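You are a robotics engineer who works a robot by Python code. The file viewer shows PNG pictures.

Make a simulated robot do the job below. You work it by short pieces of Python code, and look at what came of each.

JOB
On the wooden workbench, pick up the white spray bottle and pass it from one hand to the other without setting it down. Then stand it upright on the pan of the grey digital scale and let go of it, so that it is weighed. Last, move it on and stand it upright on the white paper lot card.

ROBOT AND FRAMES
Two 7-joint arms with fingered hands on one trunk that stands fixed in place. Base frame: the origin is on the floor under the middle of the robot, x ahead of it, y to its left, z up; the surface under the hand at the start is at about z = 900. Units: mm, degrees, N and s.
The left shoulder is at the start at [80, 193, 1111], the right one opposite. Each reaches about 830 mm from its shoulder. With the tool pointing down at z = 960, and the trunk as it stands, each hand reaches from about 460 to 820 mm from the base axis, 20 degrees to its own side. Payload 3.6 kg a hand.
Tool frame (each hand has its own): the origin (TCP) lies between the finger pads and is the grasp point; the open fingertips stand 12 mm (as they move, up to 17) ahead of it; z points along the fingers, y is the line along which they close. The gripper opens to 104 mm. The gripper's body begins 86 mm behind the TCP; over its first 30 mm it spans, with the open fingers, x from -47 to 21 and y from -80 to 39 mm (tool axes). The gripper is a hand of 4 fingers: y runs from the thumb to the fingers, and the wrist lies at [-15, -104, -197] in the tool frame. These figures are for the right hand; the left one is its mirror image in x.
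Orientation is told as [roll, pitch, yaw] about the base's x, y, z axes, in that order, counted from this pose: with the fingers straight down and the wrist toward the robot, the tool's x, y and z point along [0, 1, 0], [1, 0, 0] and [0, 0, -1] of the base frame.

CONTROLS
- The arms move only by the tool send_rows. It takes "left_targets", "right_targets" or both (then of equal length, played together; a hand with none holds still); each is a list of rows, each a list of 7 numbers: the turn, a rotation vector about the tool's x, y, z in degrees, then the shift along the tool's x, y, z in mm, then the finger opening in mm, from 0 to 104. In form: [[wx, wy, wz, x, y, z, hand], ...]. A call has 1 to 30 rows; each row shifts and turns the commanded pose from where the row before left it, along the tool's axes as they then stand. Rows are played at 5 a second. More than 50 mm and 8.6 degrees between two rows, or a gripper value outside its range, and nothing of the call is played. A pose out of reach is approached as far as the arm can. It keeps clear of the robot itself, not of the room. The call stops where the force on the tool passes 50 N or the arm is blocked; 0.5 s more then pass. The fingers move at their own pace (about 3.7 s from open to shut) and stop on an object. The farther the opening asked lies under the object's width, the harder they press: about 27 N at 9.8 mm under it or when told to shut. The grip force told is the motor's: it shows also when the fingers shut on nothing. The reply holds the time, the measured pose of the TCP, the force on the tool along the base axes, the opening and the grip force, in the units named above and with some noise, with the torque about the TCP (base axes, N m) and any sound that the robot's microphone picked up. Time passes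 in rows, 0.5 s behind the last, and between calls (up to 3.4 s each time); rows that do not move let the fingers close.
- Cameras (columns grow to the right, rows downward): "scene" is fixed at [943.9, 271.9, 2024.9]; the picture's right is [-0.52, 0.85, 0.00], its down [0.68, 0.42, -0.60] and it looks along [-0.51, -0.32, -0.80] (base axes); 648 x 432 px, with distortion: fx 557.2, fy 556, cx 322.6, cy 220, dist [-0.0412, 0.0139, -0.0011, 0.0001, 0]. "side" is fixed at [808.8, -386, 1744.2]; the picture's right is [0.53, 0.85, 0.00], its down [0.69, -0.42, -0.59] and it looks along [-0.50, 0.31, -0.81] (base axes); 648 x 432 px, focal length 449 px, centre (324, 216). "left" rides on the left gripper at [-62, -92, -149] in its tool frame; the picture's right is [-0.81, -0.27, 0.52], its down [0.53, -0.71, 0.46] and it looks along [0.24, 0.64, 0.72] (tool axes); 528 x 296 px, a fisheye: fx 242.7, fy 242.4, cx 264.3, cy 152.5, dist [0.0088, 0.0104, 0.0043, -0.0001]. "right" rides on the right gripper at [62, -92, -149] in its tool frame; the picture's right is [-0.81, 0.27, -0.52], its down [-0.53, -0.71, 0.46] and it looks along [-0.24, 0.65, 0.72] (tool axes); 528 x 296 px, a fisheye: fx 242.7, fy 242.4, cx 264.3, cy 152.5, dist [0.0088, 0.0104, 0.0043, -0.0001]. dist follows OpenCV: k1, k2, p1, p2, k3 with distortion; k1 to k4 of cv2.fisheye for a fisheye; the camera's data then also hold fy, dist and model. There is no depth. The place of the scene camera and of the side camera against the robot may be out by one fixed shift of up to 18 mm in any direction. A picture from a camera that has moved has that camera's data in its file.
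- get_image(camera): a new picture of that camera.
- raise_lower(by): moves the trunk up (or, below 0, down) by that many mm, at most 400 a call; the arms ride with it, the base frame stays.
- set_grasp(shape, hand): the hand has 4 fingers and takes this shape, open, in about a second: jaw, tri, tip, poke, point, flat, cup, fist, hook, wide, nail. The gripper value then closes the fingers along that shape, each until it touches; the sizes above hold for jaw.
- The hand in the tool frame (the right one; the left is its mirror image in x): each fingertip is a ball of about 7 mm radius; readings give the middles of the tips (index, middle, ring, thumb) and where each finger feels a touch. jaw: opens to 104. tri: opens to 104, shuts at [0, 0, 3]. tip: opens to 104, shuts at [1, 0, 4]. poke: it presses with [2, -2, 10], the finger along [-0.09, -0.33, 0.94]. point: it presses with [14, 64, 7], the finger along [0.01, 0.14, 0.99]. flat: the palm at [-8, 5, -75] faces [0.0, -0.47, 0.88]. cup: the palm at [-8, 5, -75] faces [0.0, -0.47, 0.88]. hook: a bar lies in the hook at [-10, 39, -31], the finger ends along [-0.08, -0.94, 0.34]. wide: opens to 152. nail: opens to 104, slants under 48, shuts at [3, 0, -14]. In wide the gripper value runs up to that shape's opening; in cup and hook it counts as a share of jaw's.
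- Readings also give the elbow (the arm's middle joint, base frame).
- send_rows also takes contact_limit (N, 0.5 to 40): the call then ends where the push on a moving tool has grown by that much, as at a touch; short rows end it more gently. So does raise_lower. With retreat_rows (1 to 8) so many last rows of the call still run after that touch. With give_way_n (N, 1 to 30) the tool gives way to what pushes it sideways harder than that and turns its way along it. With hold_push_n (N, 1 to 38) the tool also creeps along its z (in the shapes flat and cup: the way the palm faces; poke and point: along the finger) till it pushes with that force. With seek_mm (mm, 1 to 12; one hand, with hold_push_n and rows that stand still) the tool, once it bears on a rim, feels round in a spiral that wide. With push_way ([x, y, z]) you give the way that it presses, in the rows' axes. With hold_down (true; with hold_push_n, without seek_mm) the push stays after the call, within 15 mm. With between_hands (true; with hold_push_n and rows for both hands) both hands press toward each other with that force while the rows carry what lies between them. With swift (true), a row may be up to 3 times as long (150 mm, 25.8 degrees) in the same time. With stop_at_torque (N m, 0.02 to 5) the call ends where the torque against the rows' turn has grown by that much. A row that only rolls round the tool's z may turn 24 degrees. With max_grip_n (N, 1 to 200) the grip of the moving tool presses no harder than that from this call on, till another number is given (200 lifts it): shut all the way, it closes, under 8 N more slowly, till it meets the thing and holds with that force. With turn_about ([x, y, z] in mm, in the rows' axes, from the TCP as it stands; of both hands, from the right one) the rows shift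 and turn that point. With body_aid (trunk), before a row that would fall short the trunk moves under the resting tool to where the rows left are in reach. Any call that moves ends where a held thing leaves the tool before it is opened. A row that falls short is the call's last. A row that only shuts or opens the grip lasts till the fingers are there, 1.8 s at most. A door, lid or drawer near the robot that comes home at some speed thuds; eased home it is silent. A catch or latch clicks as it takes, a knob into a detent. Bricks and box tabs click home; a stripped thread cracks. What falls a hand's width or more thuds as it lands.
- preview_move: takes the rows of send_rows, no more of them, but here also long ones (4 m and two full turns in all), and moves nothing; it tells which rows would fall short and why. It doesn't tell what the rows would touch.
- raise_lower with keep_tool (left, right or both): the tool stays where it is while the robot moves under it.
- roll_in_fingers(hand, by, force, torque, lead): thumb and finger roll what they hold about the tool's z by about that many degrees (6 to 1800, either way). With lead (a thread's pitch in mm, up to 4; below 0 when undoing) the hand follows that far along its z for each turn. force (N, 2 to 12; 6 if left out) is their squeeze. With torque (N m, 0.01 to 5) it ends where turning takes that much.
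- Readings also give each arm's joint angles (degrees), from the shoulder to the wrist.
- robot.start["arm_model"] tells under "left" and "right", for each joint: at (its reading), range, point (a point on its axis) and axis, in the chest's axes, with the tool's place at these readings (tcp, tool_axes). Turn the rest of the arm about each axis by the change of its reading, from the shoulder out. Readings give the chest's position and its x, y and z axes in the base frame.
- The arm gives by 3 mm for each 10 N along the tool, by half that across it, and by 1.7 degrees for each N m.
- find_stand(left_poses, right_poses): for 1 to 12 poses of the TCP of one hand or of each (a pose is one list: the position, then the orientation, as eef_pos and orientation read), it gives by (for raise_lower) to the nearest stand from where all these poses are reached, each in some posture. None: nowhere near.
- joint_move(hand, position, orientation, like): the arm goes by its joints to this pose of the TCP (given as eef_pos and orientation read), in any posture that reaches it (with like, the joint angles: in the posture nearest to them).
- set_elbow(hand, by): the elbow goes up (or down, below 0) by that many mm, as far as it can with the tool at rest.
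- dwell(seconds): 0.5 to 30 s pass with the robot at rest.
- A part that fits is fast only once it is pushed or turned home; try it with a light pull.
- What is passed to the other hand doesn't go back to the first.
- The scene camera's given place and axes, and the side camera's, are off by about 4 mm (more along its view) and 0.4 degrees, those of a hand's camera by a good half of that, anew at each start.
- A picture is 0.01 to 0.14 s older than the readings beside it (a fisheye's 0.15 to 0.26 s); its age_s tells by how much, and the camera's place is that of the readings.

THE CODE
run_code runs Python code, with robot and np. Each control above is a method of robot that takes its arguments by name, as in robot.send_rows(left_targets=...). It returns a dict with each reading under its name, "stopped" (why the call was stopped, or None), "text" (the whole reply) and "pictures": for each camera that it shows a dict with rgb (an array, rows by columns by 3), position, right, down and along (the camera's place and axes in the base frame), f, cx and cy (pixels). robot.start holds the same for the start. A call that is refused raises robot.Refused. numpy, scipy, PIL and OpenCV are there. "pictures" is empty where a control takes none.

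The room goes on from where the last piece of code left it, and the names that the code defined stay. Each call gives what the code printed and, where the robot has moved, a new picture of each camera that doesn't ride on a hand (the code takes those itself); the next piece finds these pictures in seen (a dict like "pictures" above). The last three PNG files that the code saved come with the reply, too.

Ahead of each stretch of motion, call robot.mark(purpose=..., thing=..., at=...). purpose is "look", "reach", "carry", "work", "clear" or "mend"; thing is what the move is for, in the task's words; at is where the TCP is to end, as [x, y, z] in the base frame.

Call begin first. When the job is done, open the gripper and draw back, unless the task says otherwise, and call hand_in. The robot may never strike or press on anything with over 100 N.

Request:
begin()

```text
The code runs in /workdir/runs/start0.
t: 0.0
left_eef_pos: [555.2, 72.6, 1189.3]
left_orientation: [-0.1, 0.2, 0.0]
left_wrist_force: [-0.1, 0.5, 0.0]
left_wrist_torque: [0.01, -0.01, 0.0]
left_width: 103.7
left_grasp_force: 0.1
left_shape: jaw
left_fingertips: [[-5.5, 58.0, 3.1], [11.4, 58.6, 4.2], [28.0, 60.3, -0.2], [0.1, -58.3, 1.4]]
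left_joint angles: [133.3, 20.8, -51.4, 87.6, 62.2, -115.2, 52.2]
left_elbow: [366.1, 283.1, 1187.9]
right_eef_pos: [434.0, -371.3, 1228.1]
right_orientation: [0.0, 0.1, 0.1]
right_wrist_force: [0.6, -0.3, 0.2]
right_wrist_torque: [0.02, 0.0, 0.0]
right_width: 103.7
right_grasp_force: 0.0
right_shape: jaw
right_fingertips: [[6.2, 58.2, 3.0], [-10.9, 58.7, 3.6], [-27.6, 59.3, -0.1], [-0.7, -58.5, 1.7]]
right_joint angles: [39.1, 121.6, 25.9, 95.7, 116.5, -80.1, 18.5]
right_elbow: [83.4, -452.8, 1287.7]
trunk travel left (down, up): [-344.0, 193.0]
chest position: [64.0, -0.0, 1121.0]
chest axes: [[0.8482, 0.0, -0.5297], [0.0, 1.0, 0.0], [0.5297, 0.0, 0.8482]]
at 0 s; pictures: scene, side
```

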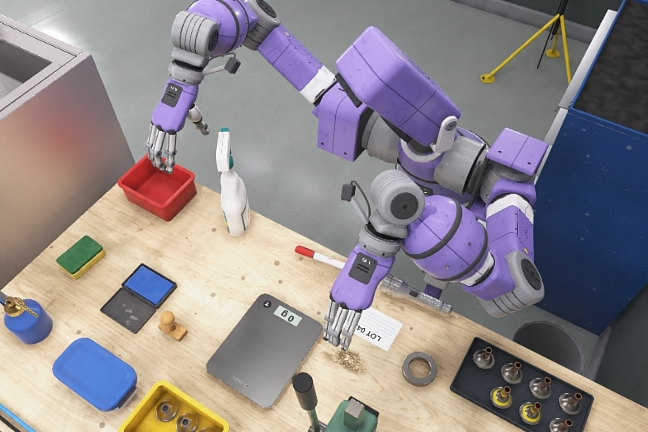

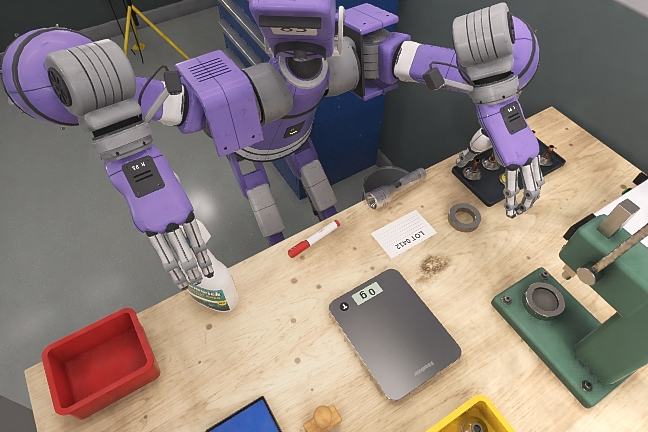

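```python
import cv2, json
from PIL import Image
print(robot.start.keys())
print(json.dumps(robot.start['arm_model'],default=lambda o: o.tolist()))
pics={}
for c in ['scene','side','left','right']:
    r=robot.get_image(camera=c)
    pics[c]=r['pictures'][c]
    print(c,{k:v for k,v in pics[c].items() if k!='rgb'})
def save(p,name,scale=2,crop=None):
    im=p['rgb'] if isinstance(p,dict) else p
    if crop: im=im[crop[1]:crop[3],crop[0]:crop[2]]
    im=cv2.resize(np.asarray(im,dtype=np.uint8),None,fx=scale,fy=scale,interpolation=cv2.INTER_CUBIC)
    Image.fromarray(im).save(name)
save(pics['scene'],'scene.png',2.5)
save(pics['left'],'left.png',2.5)
save(pics['right'],'right.png',2.5)
```

```text
dict_keys(['stopped', 'text', 't', 'left_eef_pos', 'left_orientation', 'left_wrist_force', 'left_wrist_torque', 'left_width', 'left_grasp_force', 'left_shape', 'left_fingertips', 'left_joint angles', 'left_elbow', 'right_eef_pos', 'right_orientation', 'right_wrist_force', 'right_wrist_torque', 'right_width', 'right_grasp_force', 'right_shape', 'right_fingertips', 'right_joint angles', 'right_elbow', 'trunk travel left (down, up)', 'chest position', 'chest axes', 'pictures', 'arm_model'])
{"left": {"at": [133.31, 20.85, -51.4, 87.63, 62.25, -115.17, 52.25], "range": [[-66.0, 170.0], [-23.0, 147.0], [-147.0, 147.0], [2.0, 144.0], [-164.0, 164.0], [-115.0, 115.0], [-172.0, 172.0]], "point": [[20.0, 124.6, 0.0], [20.0, 192.6, 0.0], [83.6, 225.9, 60.0], [225.6, 282.4, 218.8], [227.5, 227.7, 298.5], [188.9, 87.7, 429.9], [240.2, 87.7, 410.1]], "axis": [[0.0, -1.0, 0.0], [-0.6859, 0.0, 0.7277], [-0.68, -0.3559, -0.641], [0.6976, -0.5831, -0.4164], [0.1972, 0.7149, -0.6708], [-0.2847, -0.613, -0.737], [-0.9329, 0.0004, 0.3601]], "slides": [false, false, false, false, false, false, false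], "tcp": [381.8, 72.6, 317.6], "tool_axes": [[0.0, 1.0, -0.001], [0.849, 0.0005, 0.5284], [0.5284, -0.0009, -0.849]]}, "right": {"at": [39.08, 121.62, 25.86, 95.74, 116.5, -80.09, 18.5], "range": [[-66.0, 170.0], [-23.0, 147.0], [-147.0, 147.0], [2.0, 144.0], [-164.0, 164.0], [-115.0, 115.0], [-172.0, 172.0]], "point": [[20.0, -124.6, 0.0], [20.0, -192.6, 0.0], [-10.9, -272.3, 38.1], [-69.6, -451.6, 151.9], [-32.2, -446.9, 240.9], [64.8, -385.6, 399.7], [116.1, -385.6, 380.0]], "axis": [[0.0, -1.0, 0.0], [-0.7763, 0.0, -0.6304], [-0.3305, -0.8516, 0.407], [-0.8217, 0.4717, 0.3198], [0.495, 0.3127, 0.8107], [0.1138, -0.9483, 0.2962], [0.9337, 0.0002, -0.358]], "slides": [false, false, false, false, false, false, false], "tcp": [257.9, -370.6, 287.8], "tool_axes": [[-0.0003, 1.0, 0.0], [0.8478, 0.0002, 0.5303], [0.5303, 0.0002, -0.8478]]}}
scene {'position': array([ 943.9,  271.9, 2024.9]), 'right': array([-0.5239,  0.8518,  0.    ]), 'down': array([ 0.6788,  0.4174, -0.6042]), 'along': array([-0.5146, -0.3165, -0.7969]), 'f': 557.2, 'cx': 322.6, 'cy': 220.0, 'fy': 556.0, 'dist': array([-0.0412,  0.0139, -0.0011,  0.0001,  0.    ]), 'model': 'radial', 'age_s': 0.121}
side {'position': array([ 808.8, -386. , 1744.2]), 'right': array([0.5263, 0.8503, 0.    ]), 'down': array([ 0.686 , -0.4246, -0.5908]), 'along': array([-0.5024,  0.3109, -0.8068]), 'f': 448.6, 'cx': 324.0, 'cy': 216.0, 'age_s': 0.126}
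left {'position': array([ 463.3,   11.6, 1338.6]), 'right': array([-0.2765, -0.8115, -0.5149]), 'down': array([-0.7138,  0.5321, -0.4553]), 'along': array([ 0.6435,  0.2416, -0.7263]), 'f': 242.7, 'cx': 264.3, 'cy': 152.5, 'fy': 242.4, 'dist': array([ 0.0088,  0.0104,  0.0043, -0.0001]), 'model': 'fisheye', 'age_s': 0.191}
right {'position': array([ 340.8, -308.5, 1379.1]), 'right': array([ 0.2747, -0.8102,  0.5178]), 'down': array([-0.7122, -0.5333, -0.4565]), 'along': array([ 0.6461, -0.2433, -0.7235]), 'f': 242.7, 'cx': 264.3, 'cy': 152.5, 'fy': 242.4, 'dist': array([ 0.0088,  0.0104,  0.0043, -0.0001]), 'model': 'fisheye', 'age_s': 0.217}
at 0 s; pictures: scene.png, left.png, right.png
```

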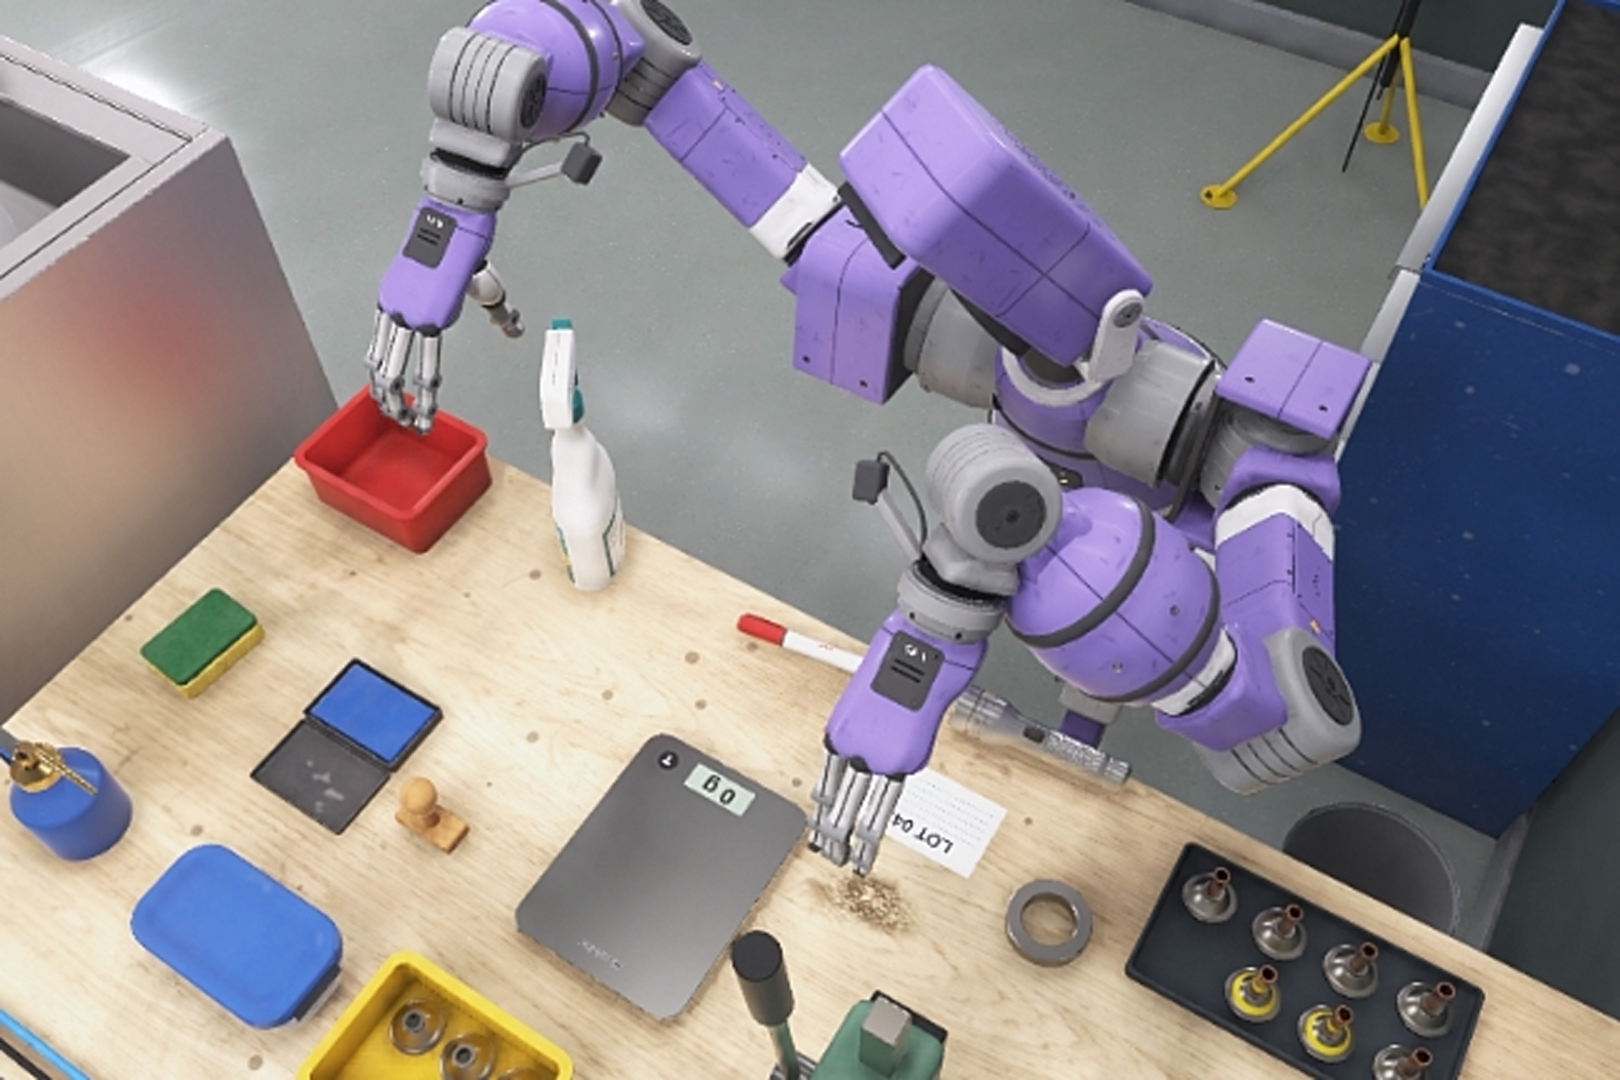

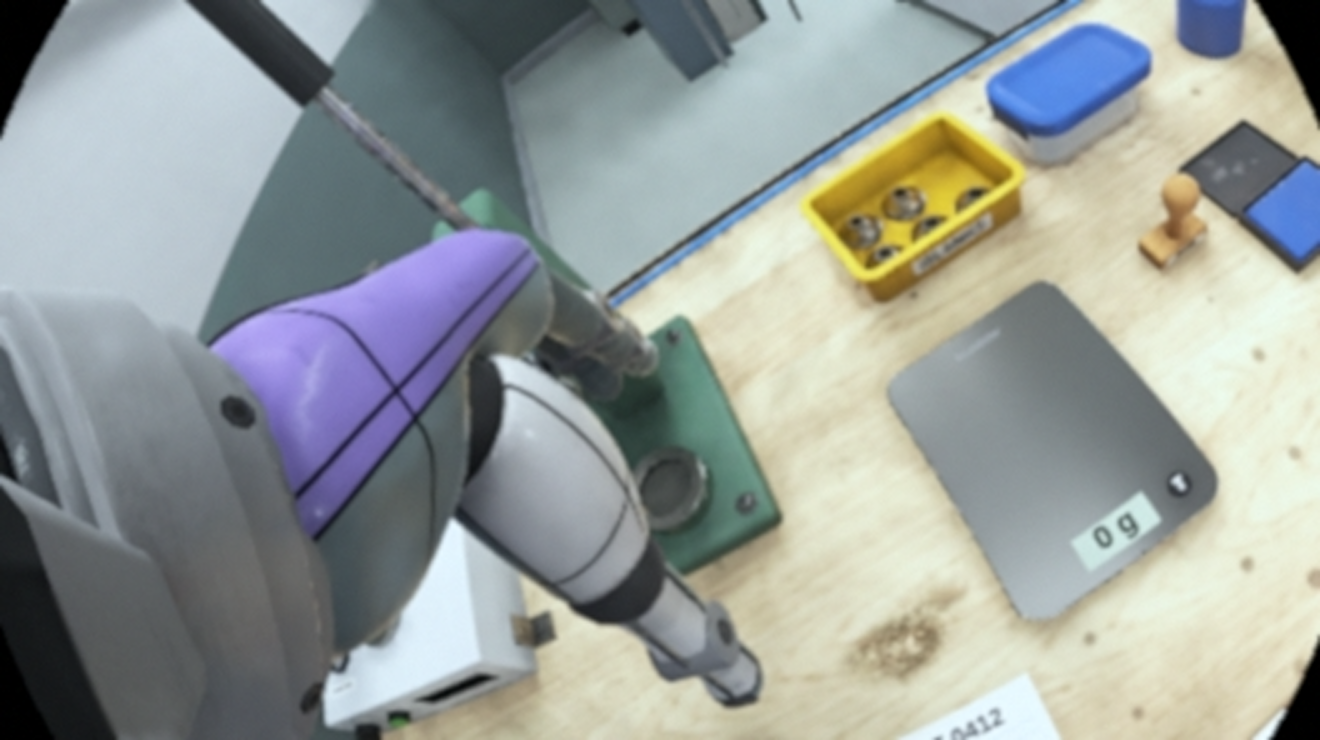

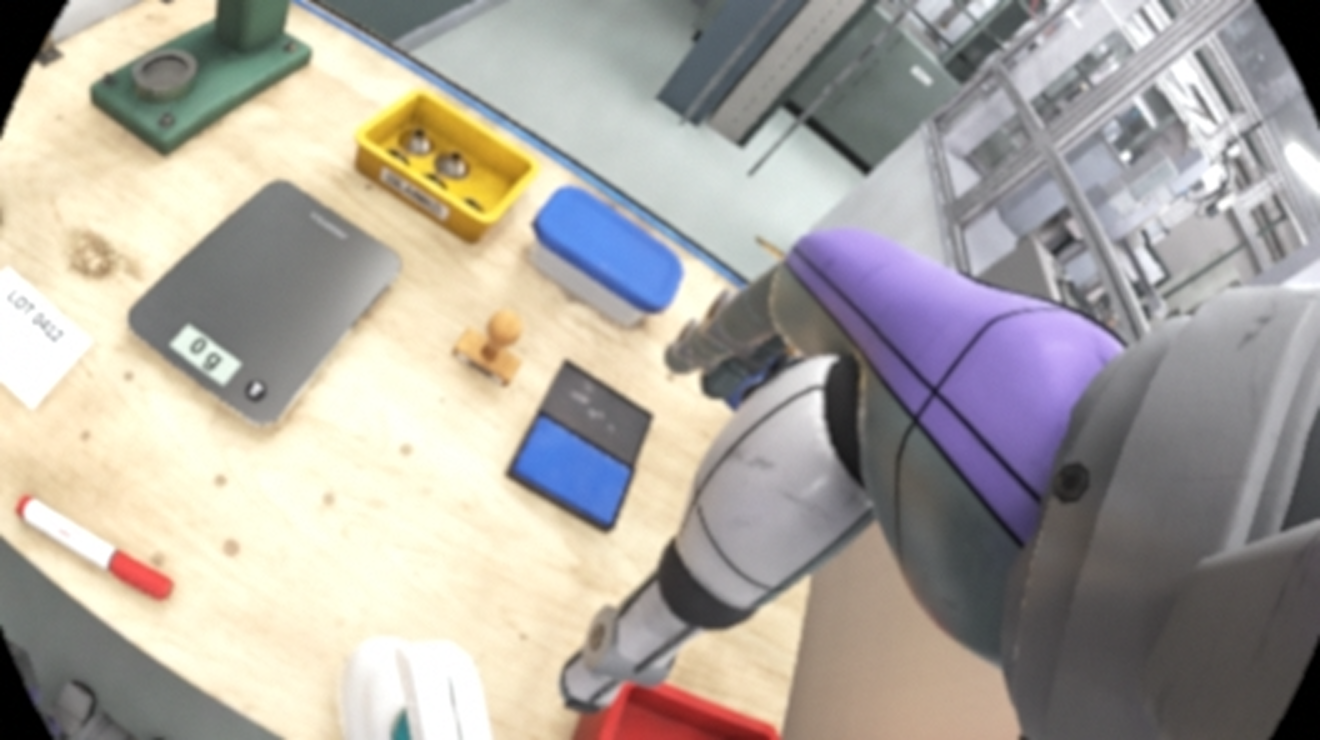

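```python
def avg(c,n=6):
    ims=[robot.get_image(camera=c)['pictures'][c] for _ in range(n)]
    p=dict(ims[-1]); p['rgb']=np.mean([i['rgb'].astype(float) for i in ims],0).round().astype(np.uint8)
    return p
P0={c:avg(c,4) for c in ['scene','side','left','right']}
save(P0['side'],'side.png',2.5)
save(P0['scene'],'scene_b.png',8,(190,115,280,245))
save(P0['side'],'side_b.png',8,(150,205,270,325))
print(robot.get_image(camera='side')['text'])
```

```text
taken
at 0 s; pictures: side.png, scene_b.png, side_b.png
```

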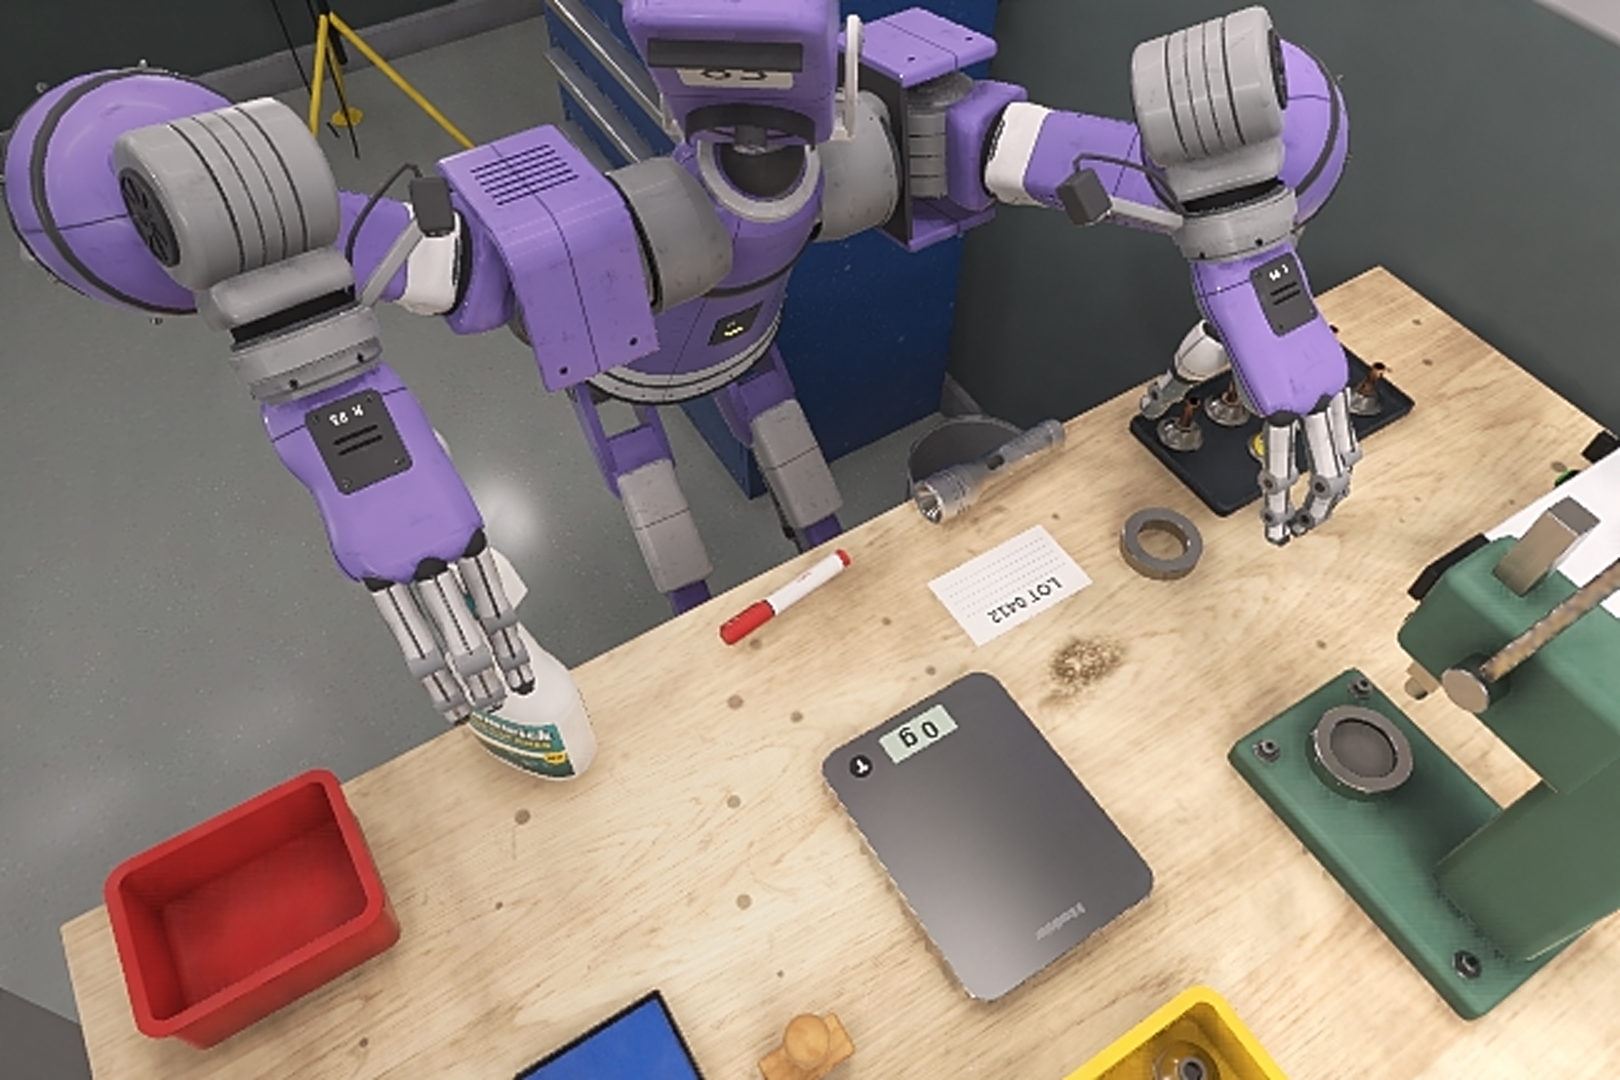

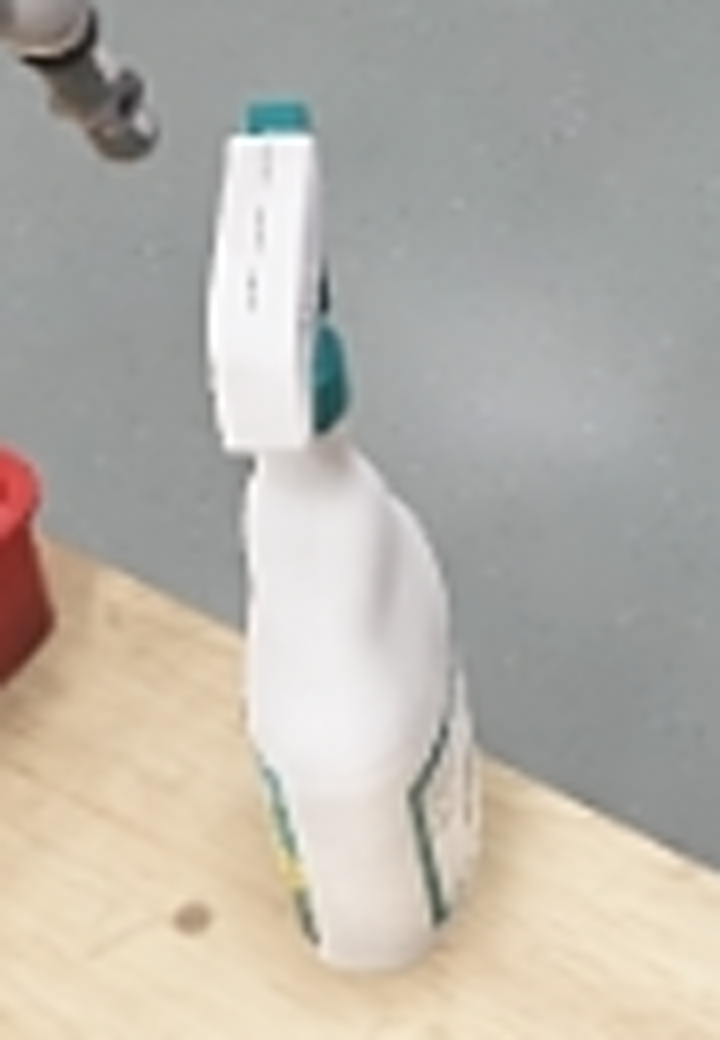

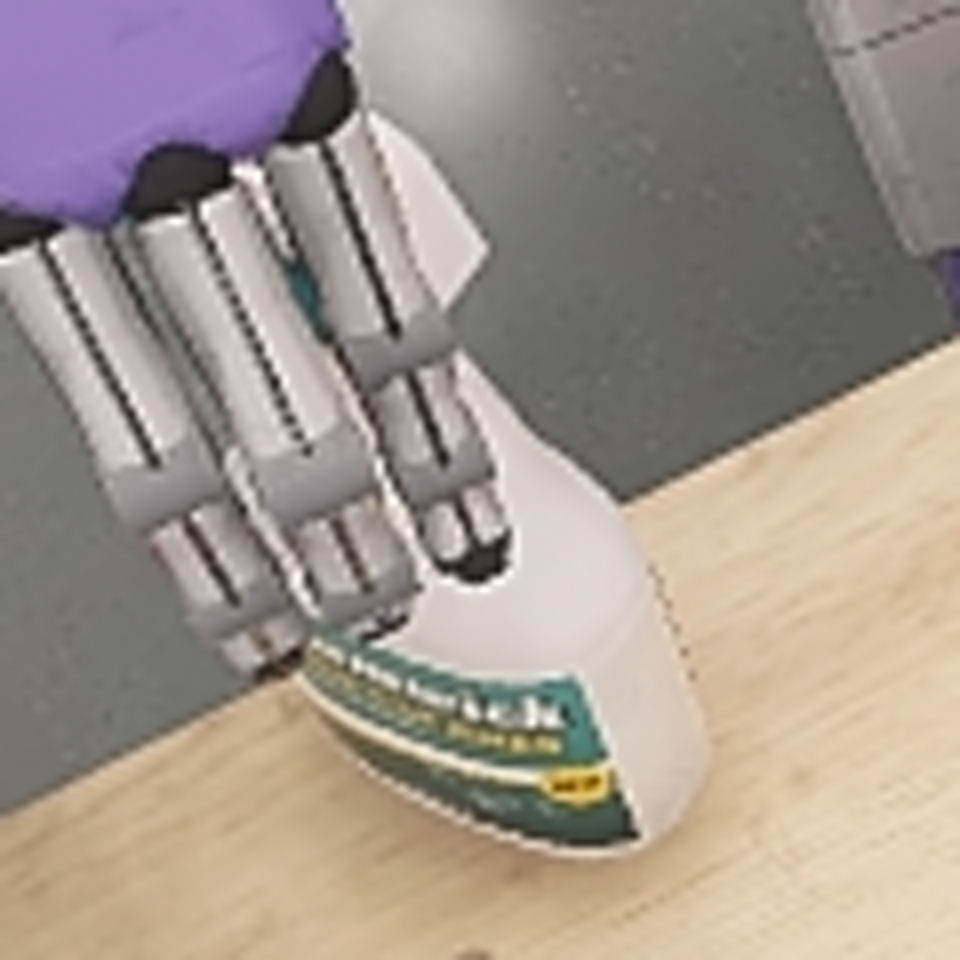

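```python
from scipy.spatial.transform import Rotation as Rot
from scipy.optimize import least_squares
def camR(p): return np.array([p['right'],p['down'],p['along']],float)
def Kof(p): return np.array([[p['f'],0,p['cx']],[0,p.get('fy',p['f']),p['cy']],[0,0,1.]])
def proj(p,X):
    X=np.atleast_2d(np.asarray(X,float)); Y=(X-p['position'])@camR(p).T
    if p.get('model')=='fisheye':
        r=np.hypot(Y[:,0],Y[:,1]); th=np.arctan2(r,Y[:,2]); k=p['dist']
        td=th*(1+k[0]*th**2+k[1]*th**4+k[2]*th**6+k[3]*th**8)
        x=Y[:,0]/np.maximum(r,1e-9)*td; y=Y[:,1]/np.maximum(r,1e-9)*td
    else:
        x=Y[:,0]/Y[:,2]; y=Y[:,1]/Y[:,2]
        if 'dist' in p:
            k1,k2,p1,p2,k3=p['dist']; r2=x*x+y*y; s=1+k1*r2+k2*r2**2+k3*r2**3
            x,y=x*s+2*p1*x*y+p2*(r2+2*x*x), y*s+p1*(r2+2*y*y)+2*p2*x*y
    return np.c_[x*p['f']+p['cx'],y*p.get('fy',p['f'])+p['cy']]
def ray(p,uv):
    uv=np.array(uv,float).reshape(-1,1,2)
    if p.get('model')=='fisheye': n=cv2.fisheye.undistortPoints(uv,Kof(p),np.array(p['dist'],float))
    else: n=cv2.undistortPoints(uv,Kof(p),np.array(p.get('dist',np.zeros(5)),float))
    n=n.reshape(-1,2); d=np.c_[n,np.ones(len(n))]@camR(p)
    d/=np.linalg.norm(d,axis=1)[:,None]
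    return d[0] if len(d)==1 else d
def onz(p,uv,z):
    d=ray(p,uv); return p['position']+d*(z-p['position'][2])/d[2]
def tri(obs):
    A=np.zeros((3,3)); b=np.zeros(3)
    for p,uv in obs:
        d=ray(p,uv); M=np.eye(3)-np.outer(d,d); A+=M; b+=M@p['position']
    X=np.linalg.solve(A,b)
    return X,[np.round(proj(p,X)[0]-uv,1) for p,uv in obs]
def up(x,y,s=2.5,o=(0,0)): return np.array([(x+.5)/s-.5+o[0],(y+.5)/s-.5+o[1]])
F={
 'T':dict(scene=(668,760),side=(861,766),left=(1179,484),right=(255,390)),
 'k1':dict(scene=(692,657),side=(735,702),right=(231,547)),
 'k2':dict(scene=(607,694),side=(733,801),left=(1295,453),right=(328,498)),
 'k3':dict(scene=(532,736),side=(743,901),left=(1259,355),right=(405,449)),
 'k4':dict(side=(796,716),left=(1247,564),right=(220,480)),
 'k5':dict(side=(930,670),left=(1089,638),right=(128,376)),
 'k6':dict(side=(886,621),left=(1138,713),right=(85,435)),
 'k7':dict(scene=(535,574),side=(521,816)),
 'cardA':dict(side=(978,645),left=(1027,675),right=(92,341)),
 'cardB':dict(scene=(968,878),side=(1093,582),right=(8,266)),
 'cardC':dict(scene=(1007,809),side=(1040,524)),
 'cardD':dict(side=(927,584),right=(34,408)),
 'bolt1':dict(side=(1267,748),left=(747,501),right=(167,121)),
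 'bolt2':dict(side=(1465,963),left=(672,336),right=(289,45)),
 'stamp':dict(scene=(418,795),side=(806,1040),left=(1181,192),right=(505,326)),
}
for k,v in F.items():
    X,e=tri([(P0[c],up(*uv)) for c,uv in v.items()]); print(k,X.round(1),e)
    print('    ',{c:onz(P0[c],up(*uv),900).round(0)[:2].tolist() for c,uv in v.items()})
```

```text
T [ 506.9 -151.5  927.3] [array([-3.7,  1.7]), array([ 0.5, -0.8]), array([2.1, 2.8]), array([-1.7, -1. ])]
     {'scene': [488.0, -157.0], 'side': [498.0, -145.0], 'left': [516.0, -162.0], 'right': [517.0, -146.0]}
k1 [ 394.8 -203.5  907.1] [array([-3.2,  1.2]), array([ 0.4, -1. ]), array([-2.9,  1.2])]
     {'scene': [384.0, -202.0], 'side': [393.0, -204.0], 'right': [401.0, -205.0]}
k2 [ 472.6 -246.9  908.8] [array([-3.6,  1.7]), array([ 1.4, -0.9]), array([2.9, 2.4]), array([-1.5, -0.3])]
     {'scene': [461.0, -247.0], 'side': [469.0, -249.0], 'left': [479.0, -251.0], 'right': [476.0, -249.0]}
k3 [ 544.3 -278.7  908. ] [array([-3.5,  1.7]), array([ 1.5, -1.6]), array([2.7, 1.8]), array([-1.1, -0.3])]
     {'scene': [534.0, -279.0], 'side': [543.0, -282.0], 'left': [552.0, -282.0], 'right': [549.0, -281.0]}
k4 [ 438.5 -169.   907.1] [array([0.9, 1.6]), array([2.3, 1.4]), array([-0.4, -1. ])]
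     {'side': [431.0, -167.0], 'left': [443.0, -170.0], 'right': [439.0, -169.0]}
k5 [460.8 -50.5 907.2] [array([0.3, 1.5]), array([1.8, 1.9]), array([-0.3, -1.5])]
     {'side': [454.0, -46.0], 'left': [465.0, -51.0], 'right': [461.0, -49.0]}
k6 [401.  -55.3 907.8] [array([0.3, 1.7]), array([1.8, 1.9]), array([-0.5, -1.3])]
     {'side': [393.0, -50.0], 'left': [404.0, -55.0], 'right': [401.0, -54.0]}
k7 [ 383.2 -397.7  889. ] [array([-0.6,  1.1]), array([-0.7, -1.3])]
     {'scene': [385.0, -392.0], 'side': [392.0, -398.0]}
cardA [462.7  -3.1 909.9] [array([-0.3,  1.4]), array([1. , 1.4]), array([-0.5, -1.3])]
     {'side': [456.0, 4.0], 'left': [466.0, -3.0], 'right': [464.0, 0.0]}
cardB [458.1 127.4 906.3] [array([-2.8,  2.5]), array([-1.2, -0.3]), array([-3. , -0.4])]
     {'scene': [447.0, 129.0], 'side': [458.0, 133.0], 'right': [464.0, 126.0]}
cardC [379.8 129.4 908.6] [array([-0.9,  1.8]), array([-0.9, -1.6])]
     {'scene': [371.0, 128.0], 'side': [380.0, 133.0]}
cardD [387.9  -5.7 912.5] [array([-0.8,  1.2]), array([-1.3, -0.9])]
     {'side': [380.0, 3.0], 'right': [390.0, -1.0]}
bolt1 [667.7 117.  939.1] [array([-1.7,  1.7]), array([-0.3,  1.3]), array([-0.1, -1.6])]
     {'side': [660.0, 147.0], 'left': [690.0, 126.0], 'right': [693.0, 150.0]}
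bolt2 [857.7 119.6 938.1] [array([-0.7,  0.2]), array([-0.2,  0.7]), array([ 0.5, -0.5])]
     {'side': [860.0, 145.0], 'left': [897.0, 129.0], 'right': [899.0, 156.0]}
stamp [ 661.8 -295.9  969. ] [array([-4. ,  1.6]), array([ 1.4, -3. ]), array([2.2, 1.3]), array([-0.9, -0.3])]
     {'scene': [636.0, -328.0], 'side': [652.0, -293.0], 'left': [705.0, -352.0], 'right': [717.0, -296.0]}
at 0 s; pictures: none, as the robot has not moved
```

```python
R0=np.array([[0,1,0],[1,0,0],[0,0,-1.]]).T
def Rof(o): return Rot.from_euler('xyz',o,degrees=True).as_matrix()@R0
def oof(R): return Rot.from_matrix(R@R0.T).as_euler('xyz',degrees=True)
S=robot.start
def tips(S,h): return np.array(S[h+'_eef_pos'])+np.array(S[h+'_fingertips'])@Rof(S[h+'_orientation']).T
def overlay(p,pts,name=None,scale=6,crop=None,lines=(),col=(255,0,0)):
    im=p['rgb']; 
    if crop is None: crop=(0,0,im.shape[1],im.shape[0])
    im=cv2.resize(np.ascontiguousarray(im[crop[1]:crop[3],crop[0]:crop[2]]),None,fx=scale,fy=scale,interpolation=cv2.INTER_CUBIC)
    T=lambda X:((proj(p,X)-crop[:2]+.5)*scale-.5).round().astype(np.int32)
    if len(pts):
        for u in T(pts): cv2.circle(im,(int(u[0]),int(u[1])),3,col,-1)
    for l in lines: cv2.polylines(im,[T(l)],False,col,1,cv2.LINE_AA)
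    if name: Image.fromarray(im).save(name)
    return im
allt=np.vstack([tips(S,'left'),tips(S,'right')])
print(allt)
a=overlay(P0['scene'],allt,None,8,(135,100,225,190)); b=overlay(P0['scene'],allt,None,8,(300,275,390,365))
Image.fromarray(np.hstack([a,b])).save('a.png')
a=overlay(P0['side'],allt,None,8,(140,215,240,305)); b=overlay(P0['side'],allt,None,8,(450,135,550,225))
Image.fromarray(np.hstack([a,b])).save('b.png')
a=overlay(P0['left'],tips(S,'left'),None,5,(190,110,340,296)); b=overlay(P0['right'],tips(S,'right'),None,5,(120,110,340,296))
Image.fromarray(np.hstack([a,b])).save('c.png')
```

```text
[[ 613.18885915   67.09459786 1186.00716507]
 [ 613.78491282   83.99265226 1184.87558319]
 [ 615.50016018  100.60030642 1189.2406433 ]
 [ 496.89546767   72.69755639 1188.10334111]
 [ 492.1837657  -364.99844063 1224.99842646]
 [ 492.7125621  -382.09754375 1224.39755471]
 [ 493.34816496 -398.79645984 1228.09650188]
 [ 375.49843288 -372.10210567 1226.5021043 ]]
at 0 s; pictures: a.png, b.png, c.png
```

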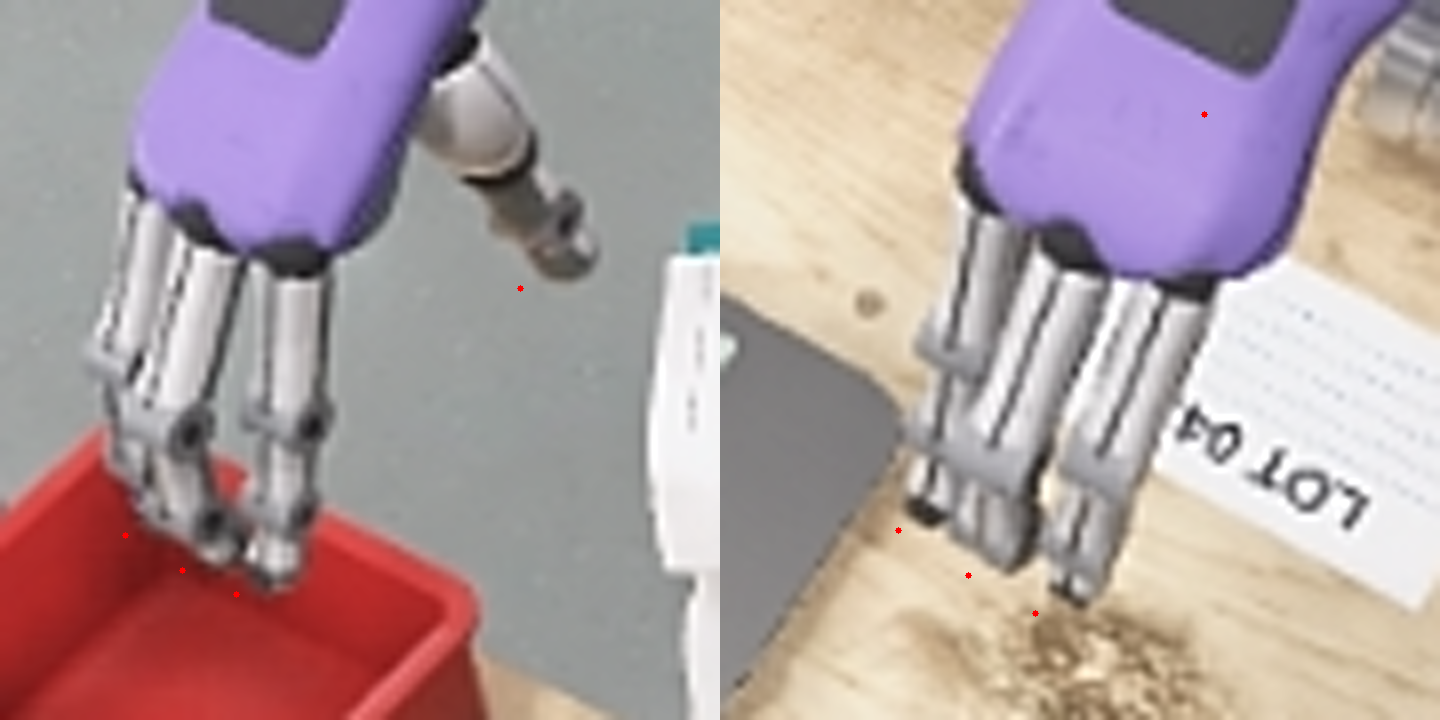

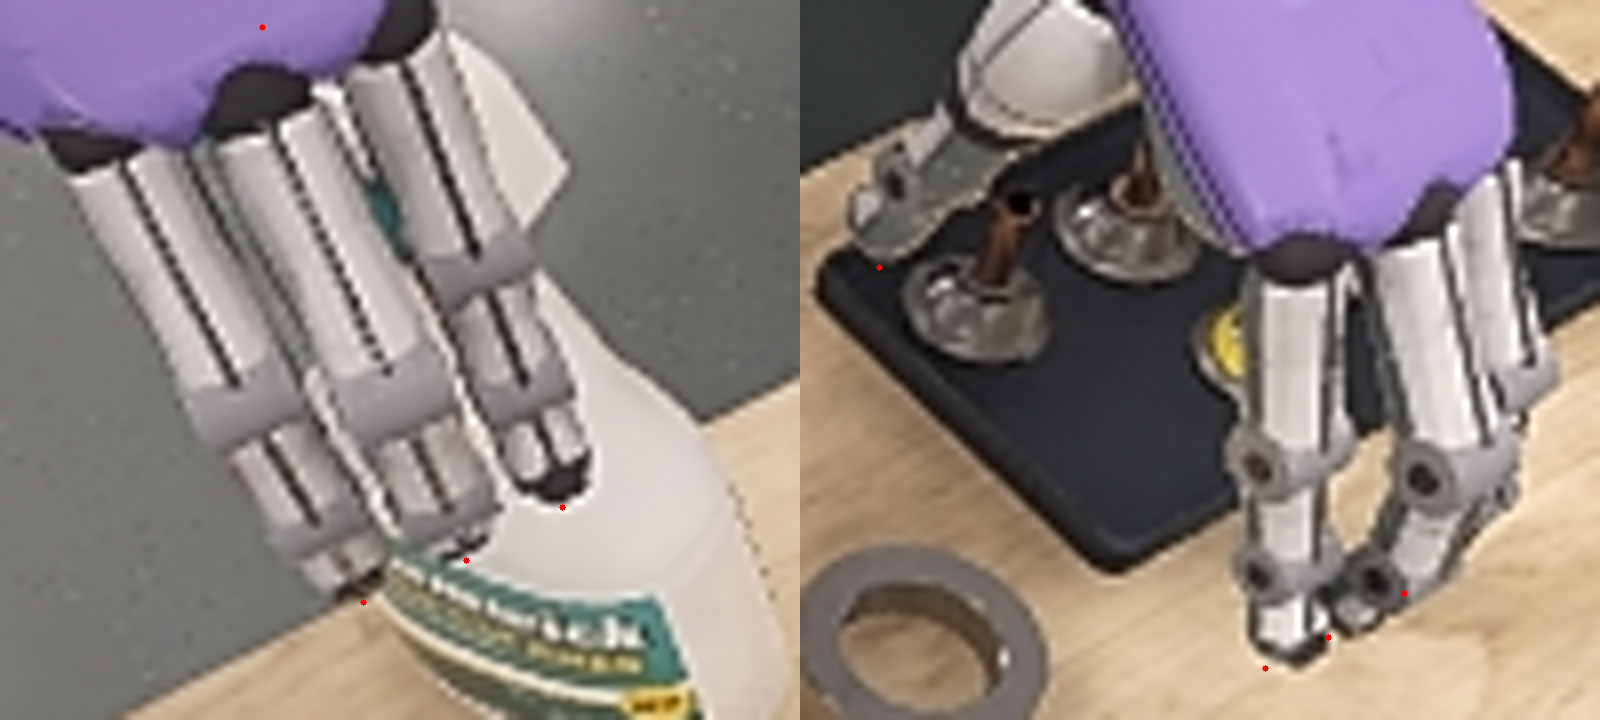

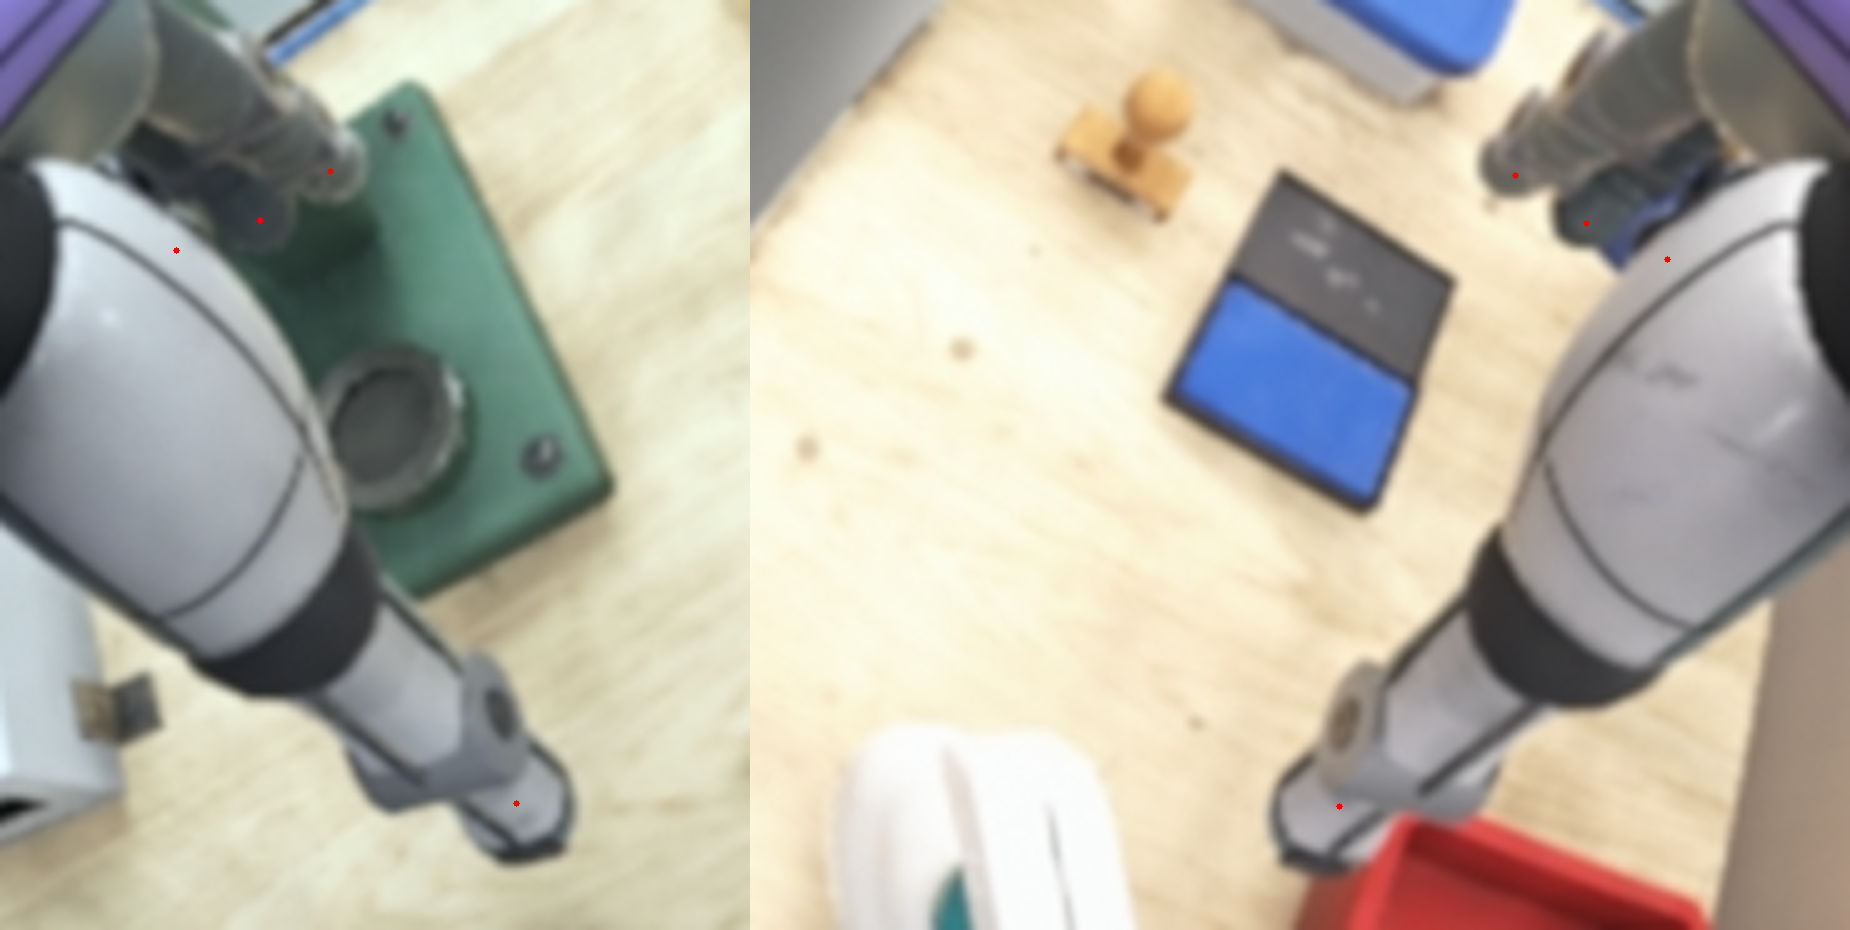

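```python
known=[('scene',allt[7],up(560,252,8,(135,100))),('scene',allt[4],up(272,562,8,(135,100))),('scene',allt[5],up(218,538,8,(135,100))),
('scene',allt[0],up(932-720,498,8,(300,275))),('scene',allt[2],up(1072-720,578,8,(300,275))),
('side',allt[4],up(556,468,8,(140,215))),('side',allt[5],up(458,524,8,(140,215))),('side',allt[6],up(352,566,8,(140,215))),
('side',allt[3],up(886-800,232,8,(450,135))),('side',allt[0],up(1282-800,632,8,(450,135))),('side',allt[1],up(1346-800,602,8,(450,135)))]
cams=['scene','side','left','right']
def adj(p,d):
    q=dict(p); q['position']=p['position']+d[:3]; R=Rot.from_rotvec(np.radians(d[3:6])).as_matrix()
    for k in ['right','down','along']: q[k]=R@p[k]
    return q
keys=list(F); ontab=[k for k in keys if k[0]=='k' or k.startswith('card')]
X0=np.array([tri([(P0[c],up(*uv)) for c,uv in F[k].items()])[0] for k in keys])
def unpack(x):
    sh=x[:3]; D=x[3:27].reshape(4,6).copy(); zt=x[27]; X=x[28:].reshape(-1,3)
    D2=D.copy(); D2[:2,:3]+=sh
    return sh,D,D2,zt,X
def res(x):
    sh,D,D2,zt,X=unpack(x); C={c:adj(P0[c],D2[i]) for i,c in enumerate(cams)}
    r=[sh/10,D[:2,:3].ravel()/4,D[:2,3:].ravel()/.3,D[2:,:3].ravel()/1.5,D[2:,3:].ravel()/.2,[(zt-900)/10]]
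    for i,k in enumerate(keys):
        for c,uv in F[k].items(): r.append((proj(C[c],X[i])[0]-up(*uv))/.5)
        if k in ontab: r.append([(X[i,2]-zt)/.3])
    for c,Y,uv in known: r.append((proj(C[c],Y)[0]-uv)/.8)
    return np.concatenate(r)
sol=least_squares(res,np.r_[np.zeros(27),900,X0.ravel()],loss='soft_l1')
sh,D,D2,zt,X=unpack(sol.x); print(sh,D2.round(2),zt,np.sqrt(np.mean(sol.fun**2)))
for k,x in zip(keys,X): print(k,x.round(1))
C={c:adj(P0[c],D2[i]) for i,c in enumerate(cams)}
def fix(p,c): return adj(p,D2[cams.index(c)]) if c in('scene','side') else p
```

```text
[-1.73730764  1.83752242 -3.49730987] [[-1.33  3.27 -0.4  -0.37 -0.74  0.18]
 [-2.43  0.74 -7.95 -0.1  -0.39  0.11]
 [-1.37  0.29  0.3  -0.01  0.27 -0.02]
 [-0.35 -1.58  0.46 -0.08  0.05 -0.08]] 898.7453737554283 0.5437735731590094
T [ 510.6 -154.8  917.5]
k1 [ 400.4 -207.1  898.7]
k2 [ 476.  -251.2  898.7]
k3 [ 548.6 -283.4  898.7]
k4 [ 438.6 -170.6  898.7]
k5 [461.1 -50.9 898.7]
k6 [400.5 -55.5 898.7]
k7 [ 400.2 -398.3  898.7]
cardA [462.8  -2.2 898.8]
cardB [463.6 124.8 898.8]
cardC [387.5 124.1 898.8]
cardD [388.8  -3.  898.8]
bolt1 [669.5 117.6 932.6]
bolt2 [859.9 119.3 932.3]
stamp [ 667.3 -300.7  961.3]
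at 0 s; pictures: none, as the robot has not moved
```

```python
def plane(p,O,U,V,ur,vr,res=1.,grid=50):
    us=np.arange(ur[0],ur[1],res); vs=np.arange(vr[1],vr[0],-res)
    uu,vv=np.meshgrid(us,vs); X=np.array(O,float)+uu[...,None]*np.array(U,float)+vv[...,None]*np.array(V,float)
    q=proj(p,X.reshape(-1,3)).reshape(*uu.shape,2).astype(np.float32)
    im=cv2.remap(np.ascontiguousarray(p['rgb']),q[...,0],q[...,1],cv2.INTER_CUBIC)
    ov=im.copy()
    for u in range(int(np.ceil(ur[0]/grid)*grid),int(ur[1]),grid):
        x=int(round((u-ur[0])/res)); cv2.line(ov,(x,0),(x,im.shape[0]),(255,0,0),1); cv2.putText(im,str(u),(x+2,12),0,.4,(255,0,0),1); cv2.putText(ov,str(u),(x+2,12),0,.4,(255,0,0),1)
    for v in range(int(np.ceil(vr[0]/grid)*grid),int(vr[1]),grid):
        y=int(round((vr[1]-v)/res)); cv2.line(ov,(0,y),(im.shape[1],y),(255,0,0),1); cv2.putText(im,str(v),(2,y-2),0,.4,(255,0,0),1); cv2.putText(ov,str(v),(2,y-2),0,.4,(255,0,0),1)
    return cv2.addWeighted(im,.7,ov,.3,0)
def top(p,z,xr,yr,res=1.,grid=50): # u = -y, v = x
    return plane(p,(0,0,z),(0,-1,0),(1,0,0),(-yr[1],-yr[0]),xr,res,grid)
Image.fromarray(np.vstack([np.hstack([top(C[c],917.5,(440,760),(-250,100),.6) for c in cc]) for cc in (cams[:2],cams[2:])])).save('a.png')
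Image.fromarray(np.hstack([top(C[c],899,(250,480),(-500,-270),.3,20) for c in cams[:2]])).save('b.png')
save(P0['right'],'c.png',10,(120,240,220,296))
```

```text
at 0 s; pictures: a.png, b.png, c.png
```

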